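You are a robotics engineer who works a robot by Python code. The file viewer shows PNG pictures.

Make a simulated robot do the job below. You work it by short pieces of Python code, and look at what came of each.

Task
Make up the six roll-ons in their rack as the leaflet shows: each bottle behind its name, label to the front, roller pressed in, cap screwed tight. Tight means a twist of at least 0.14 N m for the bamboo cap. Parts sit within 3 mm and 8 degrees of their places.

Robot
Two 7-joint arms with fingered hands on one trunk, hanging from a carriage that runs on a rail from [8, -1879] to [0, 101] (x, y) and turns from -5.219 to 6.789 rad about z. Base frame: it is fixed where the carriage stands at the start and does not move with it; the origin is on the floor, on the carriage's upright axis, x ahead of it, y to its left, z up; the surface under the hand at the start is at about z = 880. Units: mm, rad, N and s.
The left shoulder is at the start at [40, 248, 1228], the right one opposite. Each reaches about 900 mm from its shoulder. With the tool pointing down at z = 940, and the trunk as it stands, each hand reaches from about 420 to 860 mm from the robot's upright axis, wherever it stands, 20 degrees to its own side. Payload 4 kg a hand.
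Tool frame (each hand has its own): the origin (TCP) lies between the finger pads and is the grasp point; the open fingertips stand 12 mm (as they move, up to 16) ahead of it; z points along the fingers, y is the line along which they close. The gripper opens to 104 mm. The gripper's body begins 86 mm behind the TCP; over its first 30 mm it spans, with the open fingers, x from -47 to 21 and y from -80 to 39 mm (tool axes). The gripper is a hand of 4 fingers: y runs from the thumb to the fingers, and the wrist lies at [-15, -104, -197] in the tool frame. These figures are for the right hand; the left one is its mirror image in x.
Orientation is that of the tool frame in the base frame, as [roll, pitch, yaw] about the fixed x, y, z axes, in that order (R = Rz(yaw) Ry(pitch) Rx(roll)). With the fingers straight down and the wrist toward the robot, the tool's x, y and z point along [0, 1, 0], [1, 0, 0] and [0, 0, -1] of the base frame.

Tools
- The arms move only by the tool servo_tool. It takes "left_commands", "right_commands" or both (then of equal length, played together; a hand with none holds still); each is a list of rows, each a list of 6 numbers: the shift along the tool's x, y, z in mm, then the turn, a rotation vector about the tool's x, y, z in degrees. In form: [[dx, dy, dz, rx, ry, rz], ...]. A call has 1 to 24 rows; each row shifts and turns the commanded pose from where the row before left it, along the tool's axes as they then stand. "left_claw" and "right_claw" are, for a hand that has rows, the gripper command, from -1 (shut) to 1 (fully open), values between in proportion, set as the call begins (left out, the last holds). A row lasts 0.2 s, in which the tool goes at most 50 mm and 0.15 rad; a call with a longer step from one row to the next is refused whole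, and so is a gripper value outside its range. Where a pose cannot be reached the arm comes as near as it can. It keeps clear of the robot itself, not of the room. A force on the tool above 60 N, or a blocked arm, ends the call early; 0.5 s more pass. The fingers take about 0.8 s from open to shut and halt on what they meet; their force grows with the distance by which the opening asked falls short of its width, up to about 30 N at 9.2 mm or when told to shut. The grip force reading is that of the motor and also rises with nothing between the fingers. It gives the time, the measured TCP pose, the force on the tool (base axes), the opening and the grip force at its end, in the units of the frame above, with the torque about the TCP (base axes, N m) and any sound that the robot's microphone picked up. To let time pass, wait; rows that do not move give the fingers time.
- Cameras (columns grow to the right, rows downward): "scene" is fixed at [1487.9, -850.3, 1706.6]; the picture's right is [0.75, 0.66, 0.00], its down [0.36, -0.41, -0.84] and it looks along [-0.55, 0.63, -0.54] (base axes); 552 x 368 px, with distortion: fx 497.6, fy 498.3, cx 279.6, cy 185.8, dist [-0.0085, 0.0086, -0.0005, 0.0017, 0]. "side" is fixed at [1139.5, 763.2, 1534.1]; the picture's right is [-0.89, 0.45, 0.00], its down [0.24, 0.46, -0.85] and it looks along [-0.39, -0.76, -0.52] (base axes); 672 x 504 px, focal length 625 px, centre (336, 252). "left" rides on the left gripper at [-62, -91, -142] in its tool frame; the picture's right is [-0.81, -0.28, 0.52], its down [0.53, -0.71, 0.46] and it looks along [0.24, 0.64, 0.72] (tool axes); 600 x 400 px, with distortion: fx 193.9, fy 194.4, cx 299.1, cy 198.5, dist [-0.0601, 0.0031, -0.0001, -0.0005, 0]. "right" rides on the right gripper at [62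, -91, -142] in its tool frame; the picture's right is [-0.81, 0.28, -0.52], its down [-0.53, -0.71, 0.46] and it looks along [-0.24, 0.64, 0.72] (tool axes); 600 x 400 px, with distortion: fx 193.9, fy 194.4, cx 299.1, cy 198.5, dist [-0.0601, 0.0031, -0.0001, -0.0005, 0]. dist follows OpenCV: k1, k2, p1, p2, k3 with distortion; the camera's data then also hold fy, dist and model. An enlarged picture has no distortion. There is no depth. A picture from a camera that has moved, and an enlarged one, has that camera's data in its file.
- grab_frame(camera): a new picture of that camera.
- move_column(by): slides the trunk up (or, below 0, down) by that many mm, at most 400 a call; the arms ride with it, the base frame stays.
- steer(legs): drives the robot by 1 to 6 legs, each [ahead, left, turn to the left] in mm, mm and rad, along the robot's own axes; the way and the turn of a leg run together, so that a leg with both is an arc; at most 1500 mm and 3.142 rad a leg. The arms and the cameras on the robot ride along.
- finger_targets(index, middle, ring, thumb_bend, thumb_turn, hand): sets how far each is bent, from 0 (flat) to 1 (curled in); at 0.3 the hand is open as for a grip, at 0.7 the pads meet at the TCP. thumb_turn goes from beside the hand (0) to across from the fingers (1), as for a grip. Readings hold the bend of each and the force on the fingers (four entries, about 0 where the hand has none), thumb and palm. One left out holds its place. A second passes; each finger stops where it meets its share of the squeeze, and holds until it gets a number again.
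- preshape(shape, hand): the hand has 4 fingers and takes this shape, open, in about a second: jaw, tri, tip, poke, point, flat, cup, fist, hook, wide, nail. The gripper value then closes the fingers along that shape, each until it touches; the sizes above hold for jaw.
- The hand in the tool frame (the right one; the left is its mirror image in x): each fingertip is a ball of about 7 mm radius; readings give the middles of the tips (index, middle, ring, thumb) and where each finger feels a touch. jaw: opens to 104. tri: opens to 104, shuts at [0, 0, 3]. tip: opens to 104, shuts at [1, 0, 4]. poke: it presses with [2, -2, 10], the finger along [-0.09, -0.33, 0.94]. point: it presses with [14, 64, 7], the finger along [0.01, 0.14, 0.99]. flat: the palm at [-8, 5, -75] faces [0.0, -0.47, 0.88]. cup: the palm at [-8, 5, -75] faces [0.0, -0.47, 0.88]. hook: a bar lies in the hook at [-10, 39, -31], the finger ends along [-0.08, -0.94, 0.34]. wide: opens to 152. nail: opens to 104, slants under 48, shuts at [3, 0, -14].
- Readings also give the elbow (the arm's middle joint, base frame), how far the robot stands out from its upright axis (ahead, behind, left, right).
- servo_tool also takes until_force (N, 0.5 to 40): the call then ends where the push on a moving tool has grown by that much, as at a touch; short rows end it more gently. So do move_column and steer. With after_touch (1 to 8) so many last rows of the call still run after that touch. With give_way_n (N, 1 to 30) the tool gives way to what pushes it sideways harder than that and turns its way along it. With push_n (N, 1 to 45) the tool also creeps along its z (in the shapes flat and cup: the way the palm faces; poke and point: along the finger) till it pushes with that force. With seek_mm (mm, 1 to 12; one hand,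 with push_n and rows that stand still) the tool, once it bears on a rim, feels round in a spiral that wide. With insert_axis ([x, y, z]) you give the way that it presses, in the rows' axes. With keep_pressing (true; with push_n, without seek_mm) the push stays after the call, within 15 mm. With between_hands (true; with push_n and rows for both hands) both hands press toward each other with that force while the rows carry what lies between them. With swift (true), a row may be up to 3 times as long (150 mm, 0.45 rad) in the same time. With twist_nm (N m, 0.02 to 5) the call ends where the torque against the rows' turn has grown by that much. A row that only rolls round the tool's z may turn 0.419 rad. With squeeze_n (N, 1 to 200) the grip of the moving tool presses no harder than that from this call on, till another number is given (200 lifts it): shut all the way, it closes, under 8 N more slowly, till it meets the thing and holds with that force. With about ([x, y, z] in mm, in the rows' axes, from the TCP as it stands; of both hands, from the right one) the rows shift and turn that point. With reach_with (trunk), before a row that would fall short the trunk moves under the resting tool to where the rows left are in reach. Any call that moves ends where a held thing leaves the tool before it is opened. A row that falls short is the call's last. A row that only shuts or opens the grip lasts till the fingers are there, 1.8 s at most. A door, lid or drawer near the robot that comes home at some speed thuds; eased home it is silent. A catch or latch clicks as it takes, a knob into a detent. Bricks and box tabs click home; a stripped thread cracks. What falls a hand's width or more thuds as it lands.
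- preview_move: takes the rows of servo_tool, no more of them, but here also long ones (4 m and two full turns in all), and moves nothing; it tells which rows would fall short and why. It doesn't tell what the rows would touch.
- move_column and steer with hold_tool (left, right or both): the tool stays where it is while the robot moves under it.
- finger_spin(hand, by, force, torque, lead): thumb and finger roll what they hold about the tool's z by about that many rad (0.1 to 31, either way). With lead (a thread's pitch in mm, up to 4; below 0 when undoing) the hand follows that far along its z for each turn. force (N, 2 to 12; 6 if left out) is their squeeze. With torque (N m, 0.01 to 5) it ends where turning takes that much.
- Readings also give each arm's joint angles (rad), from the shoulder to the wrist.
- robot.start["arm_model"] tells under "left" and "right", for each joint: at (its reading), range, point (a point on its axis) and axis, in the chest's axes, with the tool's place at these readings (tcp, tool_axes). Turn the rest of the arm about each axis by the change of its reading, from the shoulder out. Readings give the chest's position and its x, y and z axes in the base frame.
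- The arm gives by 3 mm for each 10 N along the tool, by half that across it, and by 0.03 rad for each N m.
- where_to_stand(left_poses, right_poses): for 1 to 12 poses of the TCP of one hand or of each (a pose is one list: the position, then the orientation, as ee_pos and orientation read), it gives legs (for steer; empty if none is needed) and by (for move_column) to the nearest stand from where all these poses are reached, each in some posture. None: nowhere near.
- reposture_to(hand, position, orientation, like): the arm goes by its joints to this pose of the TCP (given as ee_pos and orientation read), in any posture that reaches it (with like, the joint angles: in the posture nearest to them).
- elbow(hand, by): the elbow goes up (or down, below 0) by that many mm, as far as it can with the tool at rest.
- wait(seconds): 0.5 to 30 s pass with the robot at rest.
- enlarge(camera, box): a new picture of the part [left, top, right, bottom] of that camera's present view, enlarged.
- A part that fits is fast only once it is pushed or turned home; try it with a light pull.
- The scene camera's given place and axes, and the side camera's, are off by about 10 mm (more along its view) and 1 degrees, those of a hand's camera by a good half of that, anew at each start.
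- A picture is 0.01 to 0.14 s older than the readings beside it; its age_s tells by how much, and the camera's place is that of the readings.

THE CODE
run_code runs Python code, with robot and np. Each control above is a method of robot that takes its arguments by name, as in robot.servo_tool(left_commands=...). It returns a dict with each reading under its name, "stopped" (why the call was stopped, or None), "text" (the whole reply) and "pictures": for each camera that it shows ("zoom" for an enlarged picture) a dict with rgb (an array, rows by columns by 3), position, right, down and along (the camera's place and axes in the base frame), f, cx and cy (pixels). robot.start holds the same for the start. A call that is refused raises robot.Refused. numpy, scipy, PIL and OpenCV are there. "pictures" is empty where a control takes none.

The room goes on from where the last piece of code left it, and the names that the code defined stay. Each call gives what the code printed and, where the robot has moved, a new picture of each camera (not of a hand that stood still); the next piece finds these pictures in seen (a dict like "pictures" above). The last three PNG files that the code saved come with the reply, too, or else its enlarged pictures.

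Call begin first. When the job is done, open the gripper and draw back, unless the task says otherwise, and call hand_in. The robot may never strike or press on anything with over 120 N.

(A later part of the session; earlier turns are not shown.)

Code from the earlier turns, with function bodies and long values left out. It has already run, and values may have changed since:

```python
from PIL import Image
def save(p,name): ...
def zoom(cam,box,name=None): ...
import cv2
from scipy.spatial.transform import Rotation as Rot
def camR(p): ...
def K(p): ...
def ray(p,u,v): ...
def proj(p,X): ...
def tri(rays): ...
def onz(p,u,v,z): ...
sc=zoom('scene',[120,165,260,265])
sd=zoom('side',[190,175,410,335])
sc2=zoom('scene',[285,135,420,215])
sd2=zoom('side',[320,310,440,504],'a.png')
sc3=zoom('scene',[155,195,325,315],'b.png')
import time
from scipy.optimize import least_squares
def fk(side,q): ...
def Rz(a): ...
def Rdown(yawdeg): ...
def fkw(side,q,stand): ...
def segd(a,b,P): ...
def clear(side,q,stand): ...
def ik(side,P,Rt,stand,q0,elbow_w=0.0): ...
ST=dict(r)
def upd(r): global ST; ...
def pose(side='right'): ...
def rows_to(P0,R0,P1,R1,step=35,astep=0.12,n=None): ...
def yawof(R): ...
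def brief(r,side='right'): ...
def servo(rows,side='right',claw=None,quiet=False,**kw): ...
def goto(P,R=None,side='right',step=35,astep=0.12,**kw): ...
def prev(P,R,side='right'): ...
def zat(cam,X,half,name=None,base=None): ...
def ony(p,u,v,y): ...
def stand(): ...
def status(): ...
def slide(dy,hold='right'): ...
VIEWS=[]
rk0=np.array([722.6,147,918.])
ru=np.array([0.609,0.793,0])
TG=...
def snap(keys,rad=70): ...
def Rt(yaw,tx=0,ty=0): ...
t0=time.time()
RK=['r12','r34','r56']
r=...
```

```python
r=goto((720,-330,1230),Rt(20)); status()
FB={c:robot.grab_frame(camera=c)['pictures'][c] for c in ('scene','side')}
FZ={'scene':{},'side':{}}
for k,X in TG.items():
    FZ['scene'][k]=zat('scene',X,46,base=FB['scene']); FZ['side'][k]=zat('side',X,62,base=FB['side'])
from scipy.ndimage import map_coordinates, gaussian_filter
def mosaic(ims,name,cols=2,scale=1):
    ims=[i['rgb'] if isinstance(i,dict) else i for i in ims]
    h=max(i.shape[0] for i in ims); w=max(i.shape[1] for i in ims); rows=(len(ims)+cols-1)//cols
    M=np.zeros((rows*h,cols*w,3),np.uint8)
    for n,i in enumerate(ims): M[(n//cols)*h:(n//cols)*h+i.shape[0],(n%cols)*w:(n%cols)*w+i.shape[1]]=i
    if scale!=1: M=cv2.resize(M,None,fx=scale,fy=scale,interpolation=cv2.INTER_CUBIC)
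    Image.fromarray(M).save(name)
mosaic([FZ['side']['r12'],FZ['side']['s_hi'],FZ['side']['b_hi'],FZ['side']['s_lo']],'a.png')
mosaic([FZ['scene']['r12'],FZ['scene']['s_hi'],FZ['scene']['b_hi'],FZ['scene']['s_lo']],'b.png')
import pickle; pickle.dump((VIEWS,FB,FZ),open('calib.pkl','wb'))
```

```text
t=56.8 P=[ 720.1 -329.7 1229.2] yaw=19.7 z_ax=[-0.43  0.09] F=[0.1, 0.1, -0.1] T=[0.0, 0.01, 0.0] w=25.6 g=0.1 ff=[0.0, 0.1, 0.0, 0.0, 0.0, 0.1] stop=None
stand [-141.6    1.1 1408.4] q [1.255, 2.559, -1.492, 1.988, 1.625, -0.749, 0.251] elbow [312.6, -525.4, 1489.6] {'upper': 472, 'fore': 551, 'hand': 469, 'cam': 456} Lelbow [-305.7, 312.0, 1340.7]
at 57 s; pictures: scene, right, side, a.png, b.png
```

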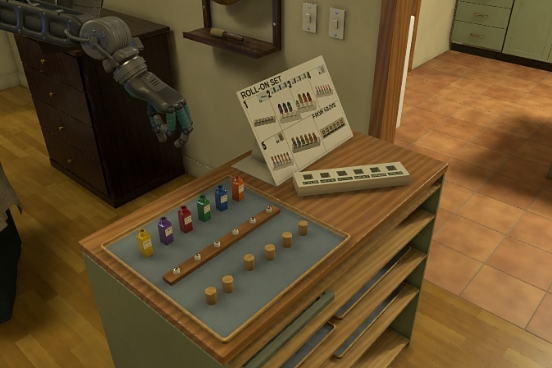

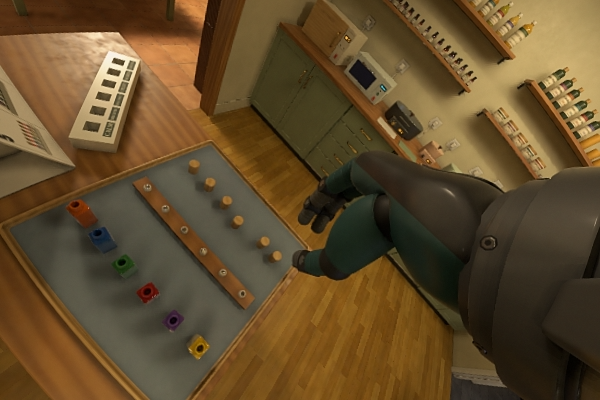

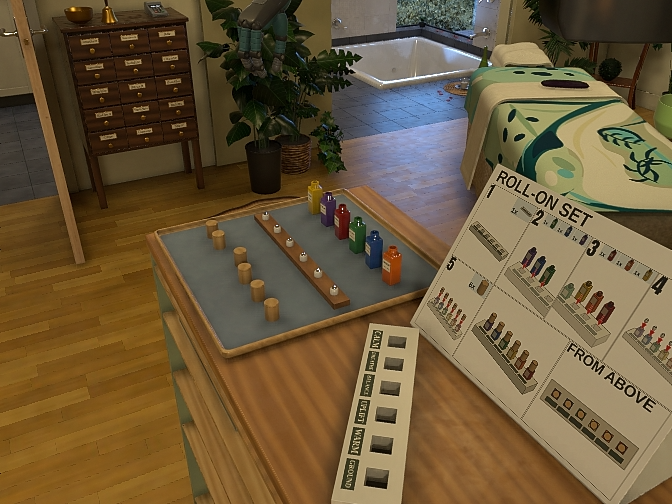

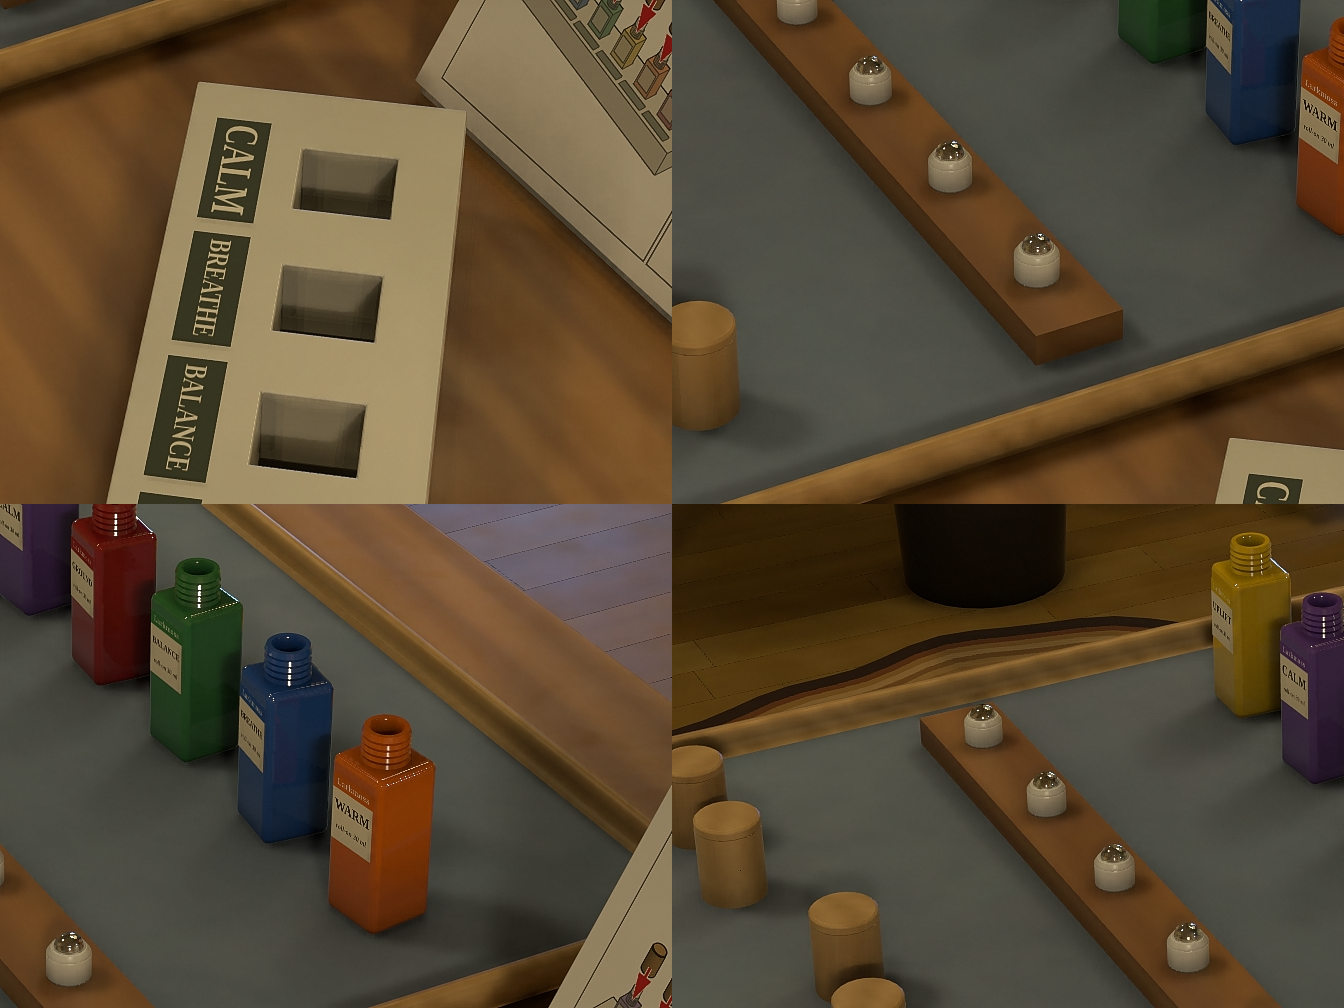

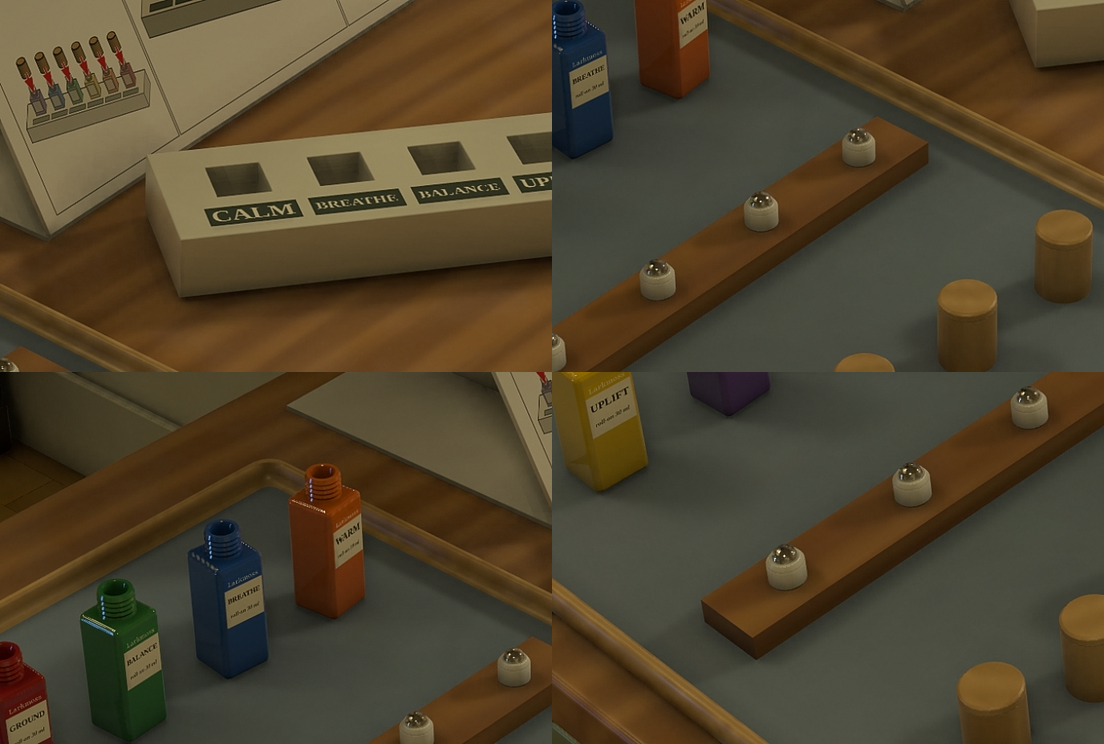

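```python
def corr(p,d):
    R=camR(p); U,_,Vt=np.linalg.svd(R); R=U@Vt
    q=dict(p); R2=R@Rot.from_rotvec(d[3:6]).as_matrix()
    q['position']=np.array(p['position'])+R@d[:3]; q['right'],q['down'],q['along']=R2.T
    return q
def corrw(p,d,P):  # pose noise, world axes about the TCP
    q=dict(p); Rn=Rot.from_rotvec(d[3:6]).as_matrix()
    q['position']=P+d[:3]+Rn@(p['position']-P); q['right'],q['down'],q['along']=(Rn@camR(p)).T
    return q
def pj(p,X):
    c=(np.atleast_2d(X)-p['position'])@camR(p)
    return np.c_[p['f']*c[:,0]/c[:,2]+p['cx'],p.get('fy',p['f'])*c[:,1]/c[:,2]+p['cy']]
def rackpt(rk,u,v,dz=0):
    c,s=np.cos(rk[3]),np.sin(rk[3]); u=np.asarray(u,float); v=np.asarray(v,float)
    return np.stack([rk[0]+c*u+s*v,rk[1]+s*u-c*v,rk[2]+dz+0*u],-1)   # v>0 : front
# clicks: (image, camkey, pocket, corners in order back-near, back-far, front-far, front-near)
cl=[(VIEWS[1]['z']['r12'],0,[(237,299),(289,212),(353,233),(308,319)]),(VIEWS[1]['z']['r12'],1,[(331,147),(369,87),(419,108),(383,168)]),
(VIEWS[2]['z']['r56'],5,[(293,224),(293,154),(368,155),(371,221)]),(VIEWS[2]['z']['r56'],4,[(293,373),(293,290),(374,284),(378,362)]),
(VIEWS[4]['z']['r34'],2,[(161,248),(241,208),(289,268),(213,313)]),(VIEWS[4]['z']['r34'],3,[(300,177),(361,146),(406,200),(347,235)]),(VIEWS[4]['z']['r34'],5,[(497,75),(537,57),(572,100),(534,123)])]
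pa=[(94,192),(164,185),(232,178),(300,171),(367,164),(434,157)]; pb=[(380,83),(371,140),(362,204),(351,274),(340,351),(327,437)]
free=[ # (picture,cam,uv) lists for free points
[(FZ['side']['s_hi'],'side',(1035-672,335)),(FZ['scene']['s_hi'],'scene',(928-552,139))],
[(FZ['side']['s_hi'],'side',(1123-672,310)),(FZ['scene']['s_hi'],'scene',(878-552,117))],
[(FZ['side']['s_lo'],'side',(921-672,721-504)),(FZ['scene']['s_lo'],'scene',(754-552,638-372)),(VIEWS[-1]['z']['b_lo'],'h',(597,98))],
[(FZ['scene']['s_lo'],'scene',(702-552,601-372)),(VIEWS[-1]['z']['b_lo'],'h',(574,134))],
[(sc,'scene',(97,243)),(sd,'side',(383,30)),(VIEWS[-1]['z']['b_lo'],'h',(423,323))],
[(sc,'scene',(176,199)),(sd,'side',(423,63)),(VIEWS[-1]['z']['b_lo'],'h',(297,248))],
[(sc,'scene',(251,157)),(sd,'side',(466,100)),(VIEWS[-1]['z']['b_lo'],'h',(152,163))],
[(sc3,'scene',(186,295)),(sd,'side',(66,154)),(VIEWS[-1]['z']['c_lo'],'h',(405,274))],
[(sc3,'scene',(238,260)),(sd,'side',(87,186)),(VIEWS[-1]['z']['c_lo'],'h',(301,182))],
[(sc3,'scene',(304,193)),(sd,'side',(153,238)),(VIEWS[-1]['z']['c_lo'],'h',(74,47))],
[(sc3,'scene',(472,87)),(sd,'side',(248,396))],[(sc,'scene',(449,45)),(sd,'side',(620,228))]]
def f0(x):
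    D={'h':x[:6],'scene':x[6:12],'side':x[12:18]}; rk=x[18:24]; res=[]
    for p,i,uv in cl:
        X=rackpt(rk,i*rk[4]+rk[5]/2*np.array([-1,1,1,-1]),rk[5]/2*np.array([-1,-1,1,1])); res.append((pj(corr(p,D['h']),X)-uv).ravel()/2)
    X=rackpt(rk,np.arange(6)*rk[4],np.zeros(6))
    res.append((pj(corr(sc2,D['scene']),X)-pa).ravel()); res.append((pj(corr(sd2,D['side']),X)-pb).ravel())
    for k,obs in enumerate(free):
        X=x[24+3*k:27+3*k]
        for p,c,uv in obs: res.append((pj(corr(p,D[c]),X)-uv).ravel()/(2 if c=='h' else 1))
    res+= [x[:3]/4,x[3:6]/0.008,x[6:9]/10,x[9:12]/0.015,x[12:15]/10,x[15:18]/0.015]
    return np.concatenate(res)
x0=np.r_[np.zeros(18),722,147,920,0.915,51.6,27,np.ravel([tri([ray(p,*uv) for p,c,uv in o])[0] for o in free])]
s=least_squares(f0,x0,x_scale='jac'); x=s.x
print(np.sqrt(np.mean(s.fun**2)),x[:3],np.degrees(x[3:6]),x[6:9],np.degrees(x[9:12]),x[12:15],np.degrees(x[15:18]),x[18:24]); print(x[24:].reshape(-1,3))
CAL={'right':x[:6],'scene':x[6:12],'side':x[12:18]}; RKP=x[18:24]
```

```text
0.4883784302115387 [-6.28 -3.35 -5.27] [-0.08 -0.12  0.07] [-13.12   5.16  11.86] [-0.06 -0.11  0.08] [-0.11  1.89  1.74] [0.3  0.31 0.51] [711.33 136.44 917.19   0.91  51.59  27.47]
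[[ 739.65  -20.04  898.92]
 [ 707.99  -20.18  897.58]
 [ 740.79 -398.1   897.17]
 [ 708.97 -398.23  896.49]
 [ 604.97 -368.74  959.26]
 [ 604.84 -305.83  959.34]
 [ 604.55 -241.7   959.32]
 [ 844.41 -368.31  918.85]
 [ 846.1  -319.81  918.56]
 [ 830.66 -236.1   918.3 ]
 [ 843.08  -50.04  918.54]
 [ 603.28  -51.37  959.2 ]]
at 57 s; pictures: none, as the robot has not moved
```

```python
def prep(p,sig=0.8):
    if '_g' not in p: 
        a=np.log(p['rgb'].astype(np.float32)+12); p['_g']=[gaussian_filter(a[...,c],sig) for c in range(3)]
    return p['_g']
def edges(p,uv,tn,w,thr=0.03,pol=None,tl=2):
    """search along normal for strongest colour step; returns points, normals, ok"""
    g=prep(p); H,W=g[0].shape
    tn=tn/np.maximum(np.linalg.norm(tn,axis=1,keepdims=True),1e-9); n=np.c_[-tn[:,1],tn[:,0]]
    s=np.arange(-w-1,w+1.01,0.5); ts=np.arange(-tl,tl+1)
    Q=uv[:,None,None,:]+s[None,:,None,None]*n[:,None,None,:]+ts[None,None,:,None]*tn[:,None,None,:]
    ok=(Q[...,0].min((1,2))>1)&(Q[...,0].max((1,2))<W-2)&(Q[...,1].min((1,2))>1)&(Q[...,1].max((1,2))<H-2)
    pr=np.stack([map_coordinates(c,[Q[...,1],Q[...,0]],order=1,mode='nearest').mean(2) for c in g],-1)
    d=pr[:,2:]-pr[:,:-2]; s1=s[1:-1]
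    m=np.sqrt((d**2).mean(-1))
    if pol is not None: m=np.where(np.asarray(pol)[:,None]==0,m,np.maximum(d.mean(-1)*np.asarray(pol)[:,None],0))
    k=np.argmax(m[:,1:-1]*(1-0.35*(s1[1:-1]/w)**2),1)+1; i=np.arange(len(k))
    for _ in range(2):
        k=np.clip(k+(m[i,np.minimum(k+1,m.shape[1]-1)]>m[i,k]).astype(int)-(m[i,k-1]>m[i,k]).astype(int),1,m.shape[1]-2)
    a,b,c=m[i,k-1],m[i,k],m[i,k+1]; off=np.clip(0.5*(a-c)/np.minimum(a-2*b+c,-1e-9),-1,1)*0.5
    ok&=(b>thr)&(b>=a)&(b>=c)
    return uv+n*(s1[k]+off)[:,None],n,ok
def rect(u0,u1,v0,v1,nu,nv):
    tu=np.linspace(.12,.88,nu); tv=np.linspace(.12,.88,nv)
    U=np.r_[u0+(u1-u0)*tu,np.full(nv,u1),u1-(u1-u0)*tu,np.full(nv,u0)]; V=np.r_[np.full(nu,v0),v0+(v1-v0)*tv,np.full(nu,v1),v1-(v1-v0)*tv]
    dU=np.r_[np.ones(nu),np.zeros(nv),-np.ones(nu),np.zeros(nv)]; dV=np.r_[np.zeros(nu),np.ones(nv),np.zeros(nu),-np.ones(nv)]
    return U,V,dU,dV
def model(m):
    rk=m[:6]; parts=[]
    for i in range(6):
        parts.append((rk,rect(i*rk[4]-rk[5]/2,i*rk[4]+rk[5]/2,-rk[5]/2,rk[5]/2,5,5),0,0))
        parts.append((rk,rect(i*rk[4]-m[6],i*rk[4]+m[6],m[7],m[8],6,3),m[19],1))
    parts.append((rk,rect(-m[9],5*rk[4]+m[9],m[10],m[11],24,6),0,2))
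    parts.append((m[12:16],rect(-m[16],m[16],-m[17],m[17],30,8),0,3))
    X=np.concatenate([rackpt(a,r_[0],r_[1],dz) for a,r_,dz,_ in parts]); T=np.concatenate([rackpt(a,r_[0]+r_[2],r_[1]+r_[3],dz) for a,r_,dz,_ in parts])
    return X,T,np.concatenate([np.full(len(r_[0]),k) for a,r_,dz,k in parts])
# plate and outline sizes from one side tile
pp=corr(FZ['side']['r12'],CAL['side'])
def touv(X,rk=RKP): d=X-rk[:3]; c,s=np.cos(rk[3]),np.sin(rk[3]); return np.array([c*d[0]+s*d[1],s*d[0]-c*d[1]])
print([touv(onz(pp,*q,RKP[2])) for q in [(218,117),(271,123),(251,223),(197,217),(198,82),(466,111)]])
```

```text
[array([-24.36,  39.43]), array([-24.2 ,  23.87]), array([21.48, 24.33]), array([21.48, 39.56]), array([-39.93,  47.36]), array([-39.5 , -31.67])]
at 57 s; pictures: none, as the robot has not moved
```

```python
m=np.r_[RKP,23,24,39.5,39,-31.7,47.4, 724.3,-209,897.5,np.pi/2,189,16,0,0]
NV=len(VIEWS)
imgs=[(v['z'][k],'right',i) for i,v in enumerate(VIEWS) for k in v['z'] if k[0] in 'rs']+[(FZ[c][k],c,-1) for c in FZ for k in FZ[c] if k[0] in 'rs']
xb=np.r_[CAL['right'],CAL['scene'],CAL['side'],m,np.zeros(6*NV)]
OFF={'right':0,'scene':6,'side':12}
def camof(x,im):
    p,c,i=im; q=corr(p,x[OFF[c]:OFF[c]+6])
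    if i>=0: q=corrw(q,x[38+6*i:44+6*i],VIEWS[i]['P'])
    return q
# hand mask from base picture (fingers fixed in view)
HM=np.zeros((400,600),np.uint8); cv2.fillPoly(HM,[np.array([(288,268),(292,245),(296,205),(318,175),(355,145),(430,158),(500,178),(600,158),(600,400),(505,400),(452,320),(392,262),(350,284),(325,284)])],1)
def measure(x,wmm):
    X,T,kind=model(x[18:38]); out=[]
    for im in imgs:
        q=camof(x,im); prep(im[0]); q['_g']=im[0]['_g']; z=((X-q['position'])@camR(q))[:,2]
        uv=pj(q,X); H,W=q['rgb'].shape[:2]; sel=(z>60)&(uv[:,0]>0)&(uv[:,0]<W)&(uv[:,1]>0)&(uv[:,1]<H)
        if im[1]=='right':
            ub=proj(VIEWS[im[2]]['base'],X); ub=np.clip(np.nan_to_num(ub),0,[599,399]).astype(int); sel&=HM[ub[:,1],ub[:,0]]==0
        idx=np.where(sel)[0]
        if len(idx)==0: out.append(None); continue
        sc_=q['f']/np.median(z[idx])
        mm,n,ok=edges(q,uv[idx],pj(q,T[idx])-uv[idx],max(2.5,wmm*sc_),0.05)
        out.append((idx[ok],mm[ok],n[ok],kind[idx[ok]]))
    return out
def fba(x,ms):
    X,_,_=model(x[18:38]); res=[]
    for im,o in zip(imgs,ms):
        if o is None: continue
        res.append(((pj(camof(x,im),X[o[0]])-o[1])*o[2]).sum(1)*np.where(o[3]==1,1,0.6))
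    return np.concatenate(res)
def prior(x):
    return np.r_[x[:3]/4,x[3:6]/0.008,x[6:9]/10,x[9:12]/0.015,x[12:15]/10,x[15:18]/0.015,x[36:38]/0.3,(x[38:].reshape(-1,6)/np.array([.6,.6,.6,.002,.002,.002])).ravel()]
def gn(f,pri,x,eps,iters=3,c=1.0,wt=0.4):
    for it in range(iters):
        r0=f(x); p0=pri(x); w=wt/np.sqrt(1+(r0/c)**2)
        J=np.empty((len(r0)+len(p0),len(x)))
        for j in range(len(x)):
            y=x.copy(); y[j]+=eps[j]; J[:,j]=np.r_[(f(y)-r0)*w,pri(y)-p0]
        dx=np.linalg.lstsq(J,-np.r_[r0*w,p0],rcond=None)[0]; x=x+dx*eps
    return x,J
e6=np.array([.01]*3+[1e-5]*3); eps=np.r_[e6,e6,e6,[.01,.01,.01,1e-5]+[.01]*11+[1e-5]+[.01]*4,np.tile(e6,NV)]
t0=time.time()
for wmm,c in [(4,4),(3,2),(1.5,1),(1,0.7)]:
    ms=measure(xb,wmm); xb,J=gn(lambda x:fba(x,ms),prior,xb,eps,2,c); rr=fba(xb,ms)
    print(len(rr),np.median(abs(rr)),np.mean(abs(rr)>1.5),time.time()-t0)
x=xb; sig=np.sqrt(np.diag(np.linalg.inv(J.T@J)))*eps
print(x[:3],np.degrees(x[3:6]),x[6:9],np.degrees(x[9:12]),x[12:15],np.degrees(x[15:18])); print(x[18:38],np.degrees(x[21]),np.degrees(x[33])); print(sig[:38])
print(np.c_[x[38:].reshape(-1,6)[:,:3],np.degrees(x[38:].reshape(-1,6)[:,3:])])
```

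```text
5210 0.1776088115233289 0.039923224568138196 10.681663274765015
5275 0.1193676655475814 0.03488151658767773 19.606927156448364
5310 0.09898079472922189 0.004708097928436911 25.850257396697998
5327 0.09365245002248916 0.0022526750516238033 31.628608226776123
[-5.79 -3.22 -4.95] [ 0.2  -0.05 -0.05] [-4.34  3.6   3.82] [-0.13 -0.42  0.12] [-6.47  5.76 -2.48] [0.47 0.57 0.18]
[ 712.    136.61  916.52    0.91   51.97   27.59   22.94   24.02   39.92   39.86  -31.92   47.82  725.51 -209.84  897.54    1.57  190.04   15.98    0.
    0.46] 52.29163093537249 90.2231903343562
[1.09 0.97 1.26 0.   0.   0.   5.2  4.64 3.19 0.   0.   0.   1.95 2.34 2.03 0.   0.   0.   0.58 0.51 1.65 0.   0.08 0.09 0.06 0.08 0.09 0.21 0.11 0.13 0.56
 0.53 1.68 0.   0.28 0.08 0.3  0.1 ]
[[-0.2  -0.17 -0.    0.01  0.01  0.02]
 [-1.14 -0.07 -0.76 -0.04  0.09  0.06]
 [-0.02  0.75  0.47  0.07  0.   -0.04]
 [ 0.1  -0.38 -0.13 -0.06  0.01  0.02]
 [ 0.91 -0.14 -0.91 -0.07 -0.1   0.05]
 [-0.33 -0.21  0.2  -0.    0.03  0.01]
 [ 1.11 -0.62  0.53 -0.03 -0.09 -0.03]
 [-0.48  0.64  0.21  0.09  0.05 -0.05]
 [-0.73  0.03  0.14  0.03  0.08 -0.02]
 [ 0.16  0.18  0.01  0.02 -0.01 -0.02]
 [ 0.37 -0.    0.24  0.04 -0.04 -0.03]
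 [ 0.44 -0.07  0.14 -0.01 -0.05 -0.01]
 [-0.11  0.09 -0.03 -0.    0.01  0.03]
 [ 0.25  0.21 -0.06  0.02 -0.03 -0.02]
 [-0.34 -0.23 -0.03 -0.03  0.04  0.01]]
at 57 s; pictures: none, as the robot has not moved
```

```python
CAL={'right':xb[:6].copy(),'scene':xb[6:12].copy(),'side':xb[12:18].copy()}; RKP=xb[18:24].copy(); STRIP=xb[30:36].copy()
def ring(r,z,n=48): a=np.arange(n)*2*np.pi/n; return np.c_[r*np.cos(a),r*np.sin(a),np.full(n,z)]
def rring(a,rc,z):
    o=[]
    for k,(sx,sy) in enumerate([(1,1),(-1,1),(-1,-1),(1,-1)]):
        t=k*np.pi/2+np.linspace(0,np.pi/2,5); o.append(np.c_[sx*(a-rc)+rc*np.cos(t),sy*(a-rc)+rc*np.sin(t),np.full(5,z)])
    return np.concatenate(o)
# shapes: origin at bottom centre; parts: ('hull',V) or ('curve',V,normal)
def bottle(d):
    a,rc,h,rn,H,lw,l0,l1,ri=d[:9]
    return [('hull',np.r_[rring(a-1,max(rc-1,.1),0),rring(a,rc,1),rring(a,rc,h-1),rring(a-1,max(rc-1,.1),h)]),
            ('hull',np.r_[ring(rn,h),ring(rn,H-0.7),ring(rn-.7,H)]),
            ('curve',np.array([[a+.1,-lw,l0],[a+.1,lw,l0],[a+.1,lw,l1],[a+.1,-lw,l1]]),np.array([1,0,0.])),
            ('curve',ring(ri,H),np.array([0,0,1.]))]
def cap(d):
    r_,h=d[:2]; return [('hull',np.r_[ring(r_-.4,0),ring(r_,.4),ring(r_,h-1),ring(r_-1,h)])]
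def sph(r_,z): return np.concatenate([ring(r_*np.cos(t),z+r_*np.sin(t),32) for t in np.radians([0,15,30,45,60,75,87])])
def roller(d):  # origin: underside of the collar
    r_,h,r2,h2,rb,zb=d[:6]; return [('hull',np.r_[ring(r_,0),ring(r_,h),ring(r2,h2)]),('hull',sph(rb,zb))]
from scipy.spatial import ConvexHull
def place(ps,V): return V@Rot.from_rotvec(ps[3:6]).as_matrix().T+ps[:3]
def inside(poly,uv,marg):
    pl=poly.astype(np.float32); return np.array([cv2.pointPolygonTest(pl,(float(u),float(v)),True)>marg for u,v in uv],bool)
def hull2(q,V):
    z=((V-q['position'])@camR(q))[:,2]
    if z.min()<15: return None,None
    uv=pj(q,V); h=ConvexHull(uv).vertices; return uv,h
def samples(q,parts,ps,occ=(),zmin=-1e9,stepmm=1.2):
    out=[]; W_=[place(ps,p[1]) for p in parts]; Rm=Rot.from_rotvec(ps[3:6]).as_matrix(); offs=np.cumsum([0]+[len(w) for w in W_])
    hs=[hull2(q,w) if p[0]=='hull' else (None,None) for p,w in zip(parts,W_)]
    dist=np.linalg.norm(W_[0].mean(0)-q['position']); scl=q['f']/max(((W_[0].mean(0)-q['position'])@camR(q))[2],30)
    I,J_,Tt=[],[],[]
    for k,(p,w) in enumerate(zip(parts,W_)):
        if p[0]=='hull':
            uv,h=hs[k]
            if uv is None: continue
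        else:
            vd=q['position']-w.mean(0)
            if (Rm@p[2])@vd/np.linalg.norm(vd)<0.2 or ((w-q['position'])@camR(q))[:,2].min()<15: continue
            uv=pj(q,w); h=np.arange(len(w))
        i_,j_,t_=[],[],[]
        for a,b in zip(h,np.roll(h,-1)):
            L=np.linalg.norm(uv[a]-uv[b])/scl; n=int(min(max(1,L//stepmm),60))
            ts=(np.arange(n)+.5)/n
            if n>6: ts=ts[1:-1]
            i_+=[a]*len(ts); j_+=[b]*len(ts); t_+=list(ts)
        i_,j_,t_=np.array(i_),np.array(j_),np.array(t_); X=w[i_]*(1-t_[:,None])+w[j_]*t_[:,None]; u=pj(q,X); keep=X[:,2]>zmin
        if p[0]=='hull':
            for k2,(uv2,h2) in enumerate(hs):
                if k2!=k and uv2 is not None: keep&=~inside(uv2[h2],u,-0.7*scl)
        for V in occ:
            if np.linalg.norm(V.mean(0)-q['position'])<dist+OCCD:
                uv2,h2=hull2(q,V)
                if uv2 is not None: keep&=~inside(uv2[h2],u,-1.5*scl)
        I.append(i_[keep]+offs[k]); J_.append(j_[keep]+offs[k]); Tt.append(t_[keep])
    if not I: return None
    return np.concatenate(I),np.concatenate(J_),np.concatenate(Tt),scl
OCCD=25
def allV(parts): return np.concatenate([p[1] for p in parts])
def meas_obj(q,parts,ps,wmm,occ=(),zmin=-1e9,thr=0.04):
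    s=samples(q,parts,ps,occ,zmin)
    if s is None or len(s[0])==0: return None
    i,j,t,scl=s; V=place(ps,allV(parts)); X=V[i]*(1-t[:,None])+V[j]*t[:,None]; uv=pj(q,X)
    mm,n,ok=edges(q,uv,pj(q,V[j])-pj(q,V[i]),max(2.0,wmm*scl),thr,tl=1)
    if q.get('mask') is not None: ok&=~q['mask'](X)
    if ok.sum()<4: return None
    return q,i[ok],j[ok],t[ok],mm[ok],n[ok],scl
def res_obj(o,V):
    q,i,j,t,mm,n,scl=o; X=V[i]*(1-t[:,None])+V[j]*t[:,None]; return ((pj(q,X)-mm)*n).sum(1)/np.sqrt(scl*3)
def calq(p,c,i=-1):
    prep(p); q=corr(p,CAL[c])
    if i>=0:
        q=corrw(q,xb[38+6*i:44+6*i],VIEWS[i]['P']); b=VIEWS[i]['base']
        def mk(X,b=b):
            ub=np.clip(np.nan_to_num(proj(b,X)),0,[599,399]).astype(int); return HM[ub[:,1],ub[:,0]]>0
        q['mask']=mk
    return q
def overlay(q,objs,ms=()):
    im=np.ascontiguousarray(np.clip(q['rgb'].astype(float)*1.3,0,255).astype(np.uint8))
    for parts,ps in objs:
        for p in parts:
            w=place(ps,p[1])
            if p[0]=='hull':
                uv,h=hull2(q,w)
                if uv is None: continue
                uv=uv[h]
            else:
                if (Rot.from_rotvec(ps[3:6]).as_matrix()@p[2])@(q['position']-w.mean(0))<0: continue
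                uv=pj(q,w)
            if np.abs(uv).max()<5000: cv2.polylines(im,[(uv*16).round().astype(np.int32)],True,(0,255,255),1,cv2.LINE_AA,4)
    for o in ms:
        if o is not None and o[0] is q:
            for u,v in o[4]: cv2.circle(im,(int(round(u)),int(round(v))),1,(255,0,255),-1)
    return im
q1=calq(FZ['side']['b_hi'],'side'); q2=calq(FZ['scene']['b_hi'],'scene')
print('mouth',tri([ray(q1,386,725-504),ray(q2,322,471-372)]))
print('shoulder corner',tri([ray(q1,381,788-504),ray(q2,361,497-372)]),'foot',tri([ray(q1,378,933-504),ray(q2,364,598-372)]))
print('label',tri([ray(q1,371,807-504),ray(q2,360,515-372)]),tri([ray(q1,332,836-504),ray(q2,335,572-372)]))
q1=calq(FZ['side']['s_hi'],'side'); q2=calq(FZ['scene']['s_hi'],'scene')
print('strip foot',tri([ray(q1,1036-672,365),ray(q2,928-552,160)]))
print('ball top',tri([ray(q1,1036-672,246),ray(q2,858-552,139)]))
print([tri([ray(corr(sc,CAL['scene']),*a),ray(corr(sd,CAL['side']),*b)])[0] for a,b in zip([(97,243),(176,199),(251,157),(323,117),(388,79),(449,45)],[(383,30),(423,63),(466,100),(513,139),(564,182),(620,228)])])
CAP0=[tri([ray(corr(sc3,CAL['scene']),*a),ray(corr(sd,CAL['side']),*b)])[0] for a,b in zip([(186,295),(238,260),(304,193),(368,162),(422,124),(472,87)],[(66,154),(87,186),(153,238),(166,288),(205,340),(248,396)])]; print(CAP0)
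```

```text
mouth (array([605.16, -50.62, 960.03]), [0.2, 0.2])
shoulder corner (array([615.48, -37.09, 944.54]), [1.0, 1.0]) foot (array([613.53, -37.08, 885.96]), [1.2, 1.2])
label (array([617.12, -39.8 , 936.28]), [0.8, 0.8]) (array([619.09, -59.63, 914.51]), [0.6, 0.6])
strip foot (array([740.51, -19.42, 886.57]), [0.4, 0.4])
ball top (array([724.97, -50.42, 908.61]), [0.3, 0.3])
[array([ 605.41, -369.67,  959.35]), array([ 605.33, -306.71,  959.54]), array([ 605.42, -242.86,  959.47]), array([ 605.89, -178.16,  960.09]), array([ 605.14, -114.52,  960.18]), array([604.05, -51.49, 959.57])]
[array([ 846.36, -367.94,  917.95]), array([ 847.82, -319.21,  917.5 ]), array([ 832.41, -235.66,  917.39]), array([ 845.18, -176.78,  917.32]), array([ 845.36, -112.91,  917.2 ]), array([845.04, -48.93, 917.85])]
at 57 s; pictures: none, as the robot has not moved
```

```python
def group(prefix):
    return [calq(v['z'][k],'right',i) for i,v in enumerate(VIEWS) for k in v['z'] if k[0]==prefix]+[calq(FZ[c][k],c) for c in FZ for k in FZ[c] if k[0]==prefix]
def fit_group(shape,d0,dsig,xy0,z0,qs,useyaw=False,sched=((2.5,2),(1.5,1),(0.8,.5),(0.6,.4)),zmin=-1e9):
    nd=len(d0); n=len(xy0); x=np.r_[d0,z0,np.c_[xy0,np.zeros(n)].ravel()]; x0=x.copy()
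    def ps(x,k): a=x[nd+1+3*k:nd+4+3*k]; return np.array([a[0],a[1],x[nd],0,0,a[2]])
    sg=np.r_[dsig,3,np.tile([5,5,0.2 if useyaw else 1e-4],n)]
    for wmm,c in sched:
        parts=shape(x[:nd]); Vs=[place(ps(x,k),allV(parts)) for k in range(n)]
        ms=[(k,meas_obj(q,parts,ps(x,k),wmm,[Vs[j] for j in range(n) if j!=k],zmin)) for k in range(n) for q in qs if np.all(np.abs(pj(q,Vs[k].mean(0))[0]-[300,220])<[420,330])]
        ms=[m for m in ms if m[1] is not None]
        def f(x):
            V=allV(shape(x[:nd])); W=[place(ps(x,k),V) for k in range(n)]
            return np.concatenate([res_obj(o,W[k]) for k,o in ms])
        x,J=gn(f,lambda x:(x-x0)/sg,x,np.r_[np.full(nd+1,.01),np.tile([.01,.01,1e-4],n)],2,c*0.5,1.0); rr=f(x)
    print(len(rr),np.median(abs(rr)),'dims',x[:nd],'z',x[nd]); 
    PS=[ps(x,k) for k in range(n)]
    for p in PS: print(p[:2],round(np.degrees(p[5]),1))
    return x[:nd],PS,[m[1] for m in ms]
qb=group('b')
BD,BP,ms=fit_group(bottle,[13,2,60,8,74,10.5,28,50,5],[1,1,3,1,3,1,3,3,1],[[605.4,-369.7],[605.3,-306.7],[605.4,-242.8],[605.9,-178.2],[605.1,-114.5],[604.5,-51]],886,qb,True)
ob=[(bottle(BD),p) for p in BP]
mosaic([overlay(q,ob,ms) for q in (qb[1],qb[-4],qb[-3],qb[-7])],'a.png')
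qc=group('c')
CD,CP,ms=fit_group(cap,[11.5,32],[1,2],[c[:2] for c in CAP0],886,qc)
ob=[(cap(CD),p) for p in CP]
mosaic([overlay(q,ob,ms) for q in (qc[1],qc[-4],qc[-3],qc[-7])],'b.png')
qs_=group('s')
RD,RP,ms=fit_group(roller,[7,7,5.5,10,5,10.5],[1,2,1,2,1,2],[[725+0.25*(5-k),-50.4-63.8*(5-k)] for k in range(6)],897.5,qs_)
ob=[(roller(RD),p) for p in RP]
mosaic([overlay(q,ob,ms) for q in (qs_[1],qs_[-4],qs_[-3],qs_[-9])],'c.png')
```

```text
9403 0.18908864073742843 dims [12.55  2.1  60.09  8.16 73.18 10.64 28.55 48.97  5.81] z 886.5585944996278
[ 606.31 -370.57] -1.3
[ 605.91 -306.62] 3.4
[ 605.75 -242.62] -3.0
[ 605.48 -178.48] 3.3
[ 605.27 -114.56] -4.9
[605.1  -50.48] 6.0
3831 0.127558934744638 dims [12.36 33.29] z 885.4149639441124
[ 846.09 -368.97] -0.0
[ 847.95 -319.9 ] -0.0
[ 832.59 -236.03] 0.0
[ 845.35 -177.12] 0.0
[ 845.11 -113.13] 0.0
[844.85 -49.17] -0.0
2826 0.08092556063457759 dims [ 7.49  8.47  5.86 10.93  5.09 10.07] z 898.1821889520132
[ 726.08 -369.85] -0.0
[ 725.85 -305.74] -0.0
[ 725.62 -241.7 ] -0.0
[ 725.36 -177.74] 0.0
[ 725.12 -113.76] -0.0
[724.91 -49.76] 0.0
at 57 s; pictures: a.png, b.png, c.png
```

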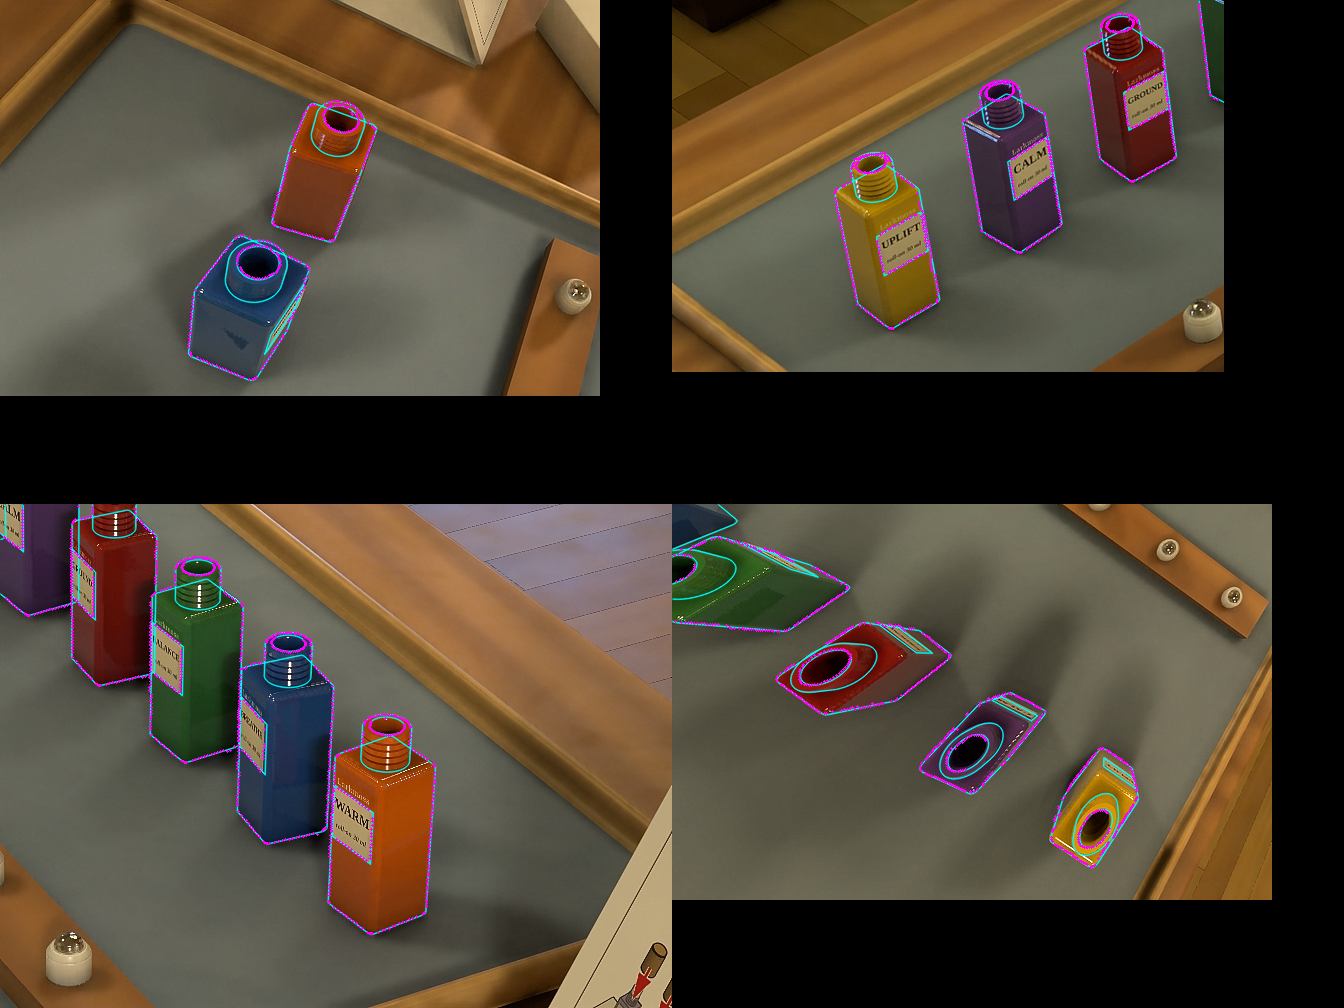

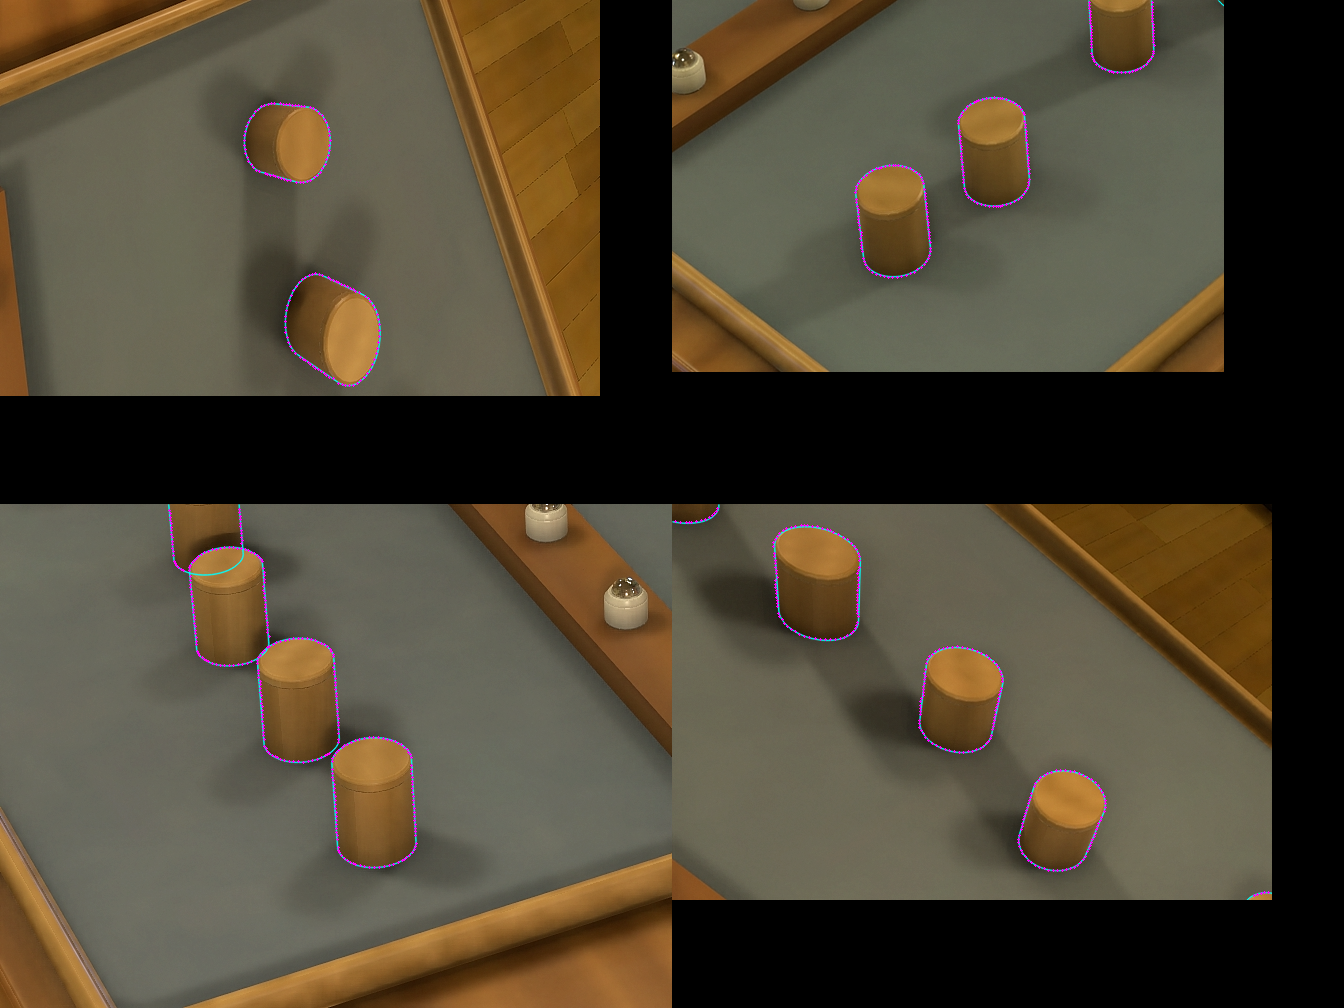

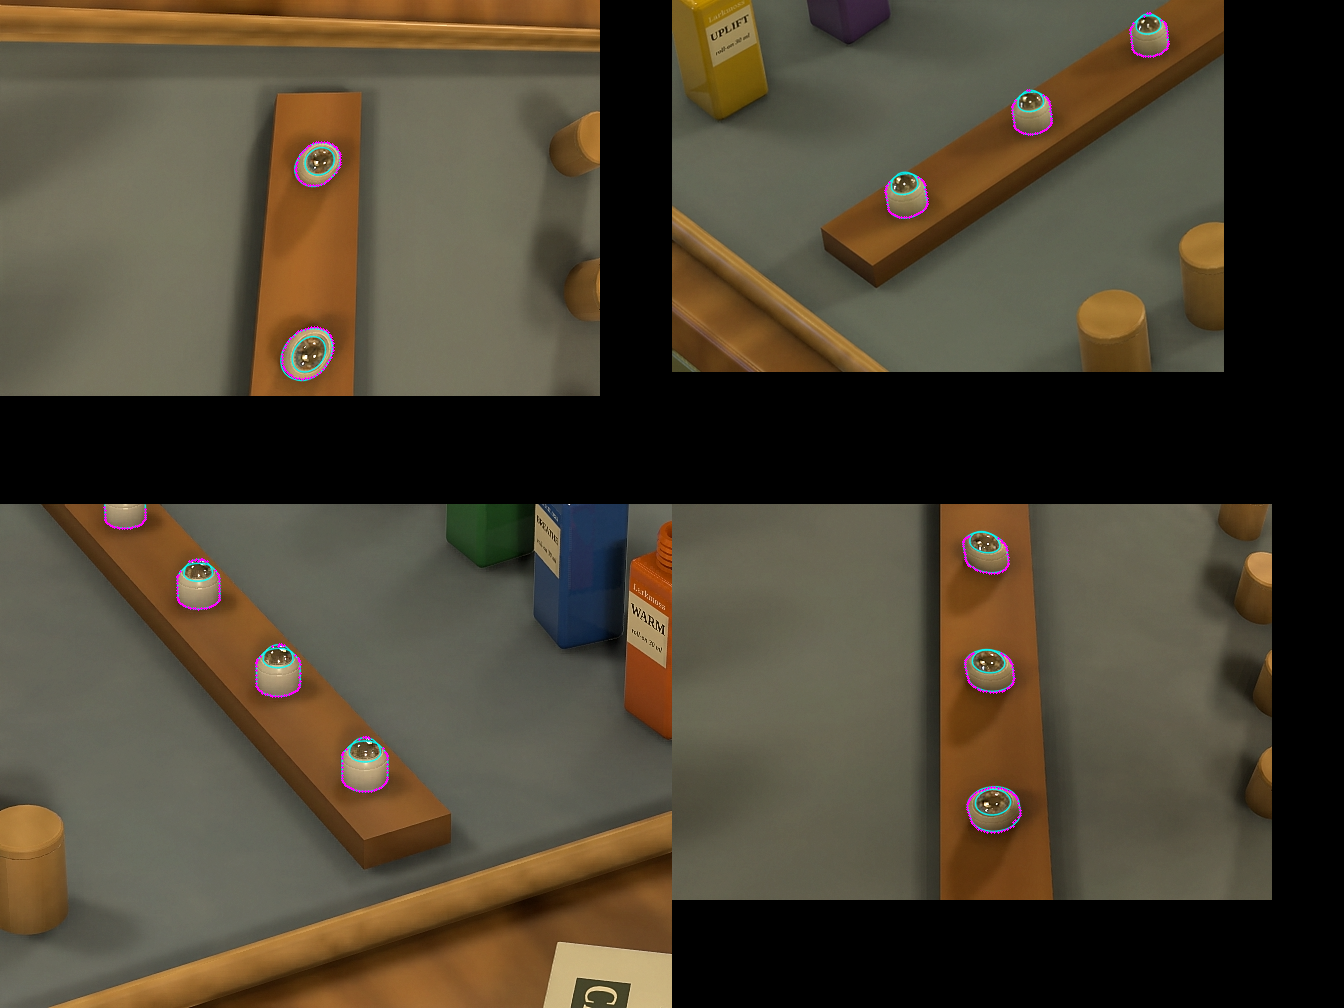

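```python
r=goto((720,-320,1120),Rt(45))
r=upd(robot.steer(legs=[[0,0,-0.35]],hold_tool='right')); status()
r=slide(-70)
r=upd(robot.move_column(by=-60,hold_tool='right')); status()
r=goto((668,-275,980),Rt(90)); status()
print(ST['right_fingertips'])
```

```text
t=58.1 P=[ 722.2 -322.2 1118.9] yaw=45.5 z_ax=[ 0.15 -0.02] F=[-0.1, -0.2, 0.7] T=[-0.01, 0.01, -0.04] w=25.6 g=0.1 ff=[0.1, 0.0, 0.0, 0.1, 0.0, 0.0] stop=None
stand [-140.7     0.75 1405.9 ] q [1.461, 1.887, -1.724, 1.756, 1.719, -0.679, -0.265] elbow [359.5, -574.8, 1408.1] {'upper': 544, 'fore': 535, 'hand': 436, 'cam': 448} Lelbow [-131.2, 389.3, 1339.6]
t=63.5 P=[ 719.8 -320.9 1120.1] yaw=45.3 z_ax=[ 0.15 -0.1 ] F=[0.5, -0.5, -0.4] T=[-0.01, 0.01, 0.0] w=25.6 g=0.1 ff=[0.1, 0.1, 0.1, 0.0, 0.0, 0.0] stop=None
stand [-210.4     0.75 1406.9 ] q [1.419, 1.766, -1.677, 1.803, 1.536, -0.672, 0.002] elbow [396.6, -623.2, 1407.2] {'upper': 594, 'fore': 535, 'hand': 436, 'cam': 449} Lelbow [-127.8, 316.9, 1339.5]
stand [-211.6     0.75 1348.9 ] q [1.492, 1.798, -1.587, 1.833, 1.566, -0.831, -0.007] elbow [388.2, -631.8, 1354.6] {'upper': 572, 'fore': 536, 'hand': 437, 'cam': 449} Lelbow [-131.0, 318.7, 1280.8]
t=66.9 P=[ 666.4 -275.6  980.9] yaw=90.2 z_ax=[-0.11 -0.09] F=[-0.7, 0.0, 0.4] T=[-0.01, 0.0, 0.01] w=25.6 g=0.1 ff=[0.1, 0.1, 0.0, 0.1, 0.0, 0.1] stop=None
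stand [-211.7     0.75 1348.8 ] q [1.37, 1.569, -1.834, 1.614, 2.229, -0.737, -1.203] elbow [441.0, -582.7, 1334.9] {'upper': 572, 'fore': 489, 'hand': 359, 'cam': 452} Lelbow [-131.0, 318.7, 1280.8]
[[8.8, 19.4, 4.4], [-7.9, 20.1, 3.9], [-24.7, -6.9, -55.0], [0.1, -21.3, 2.6]]
at 67 s; pictures: scene, right, left, side
```

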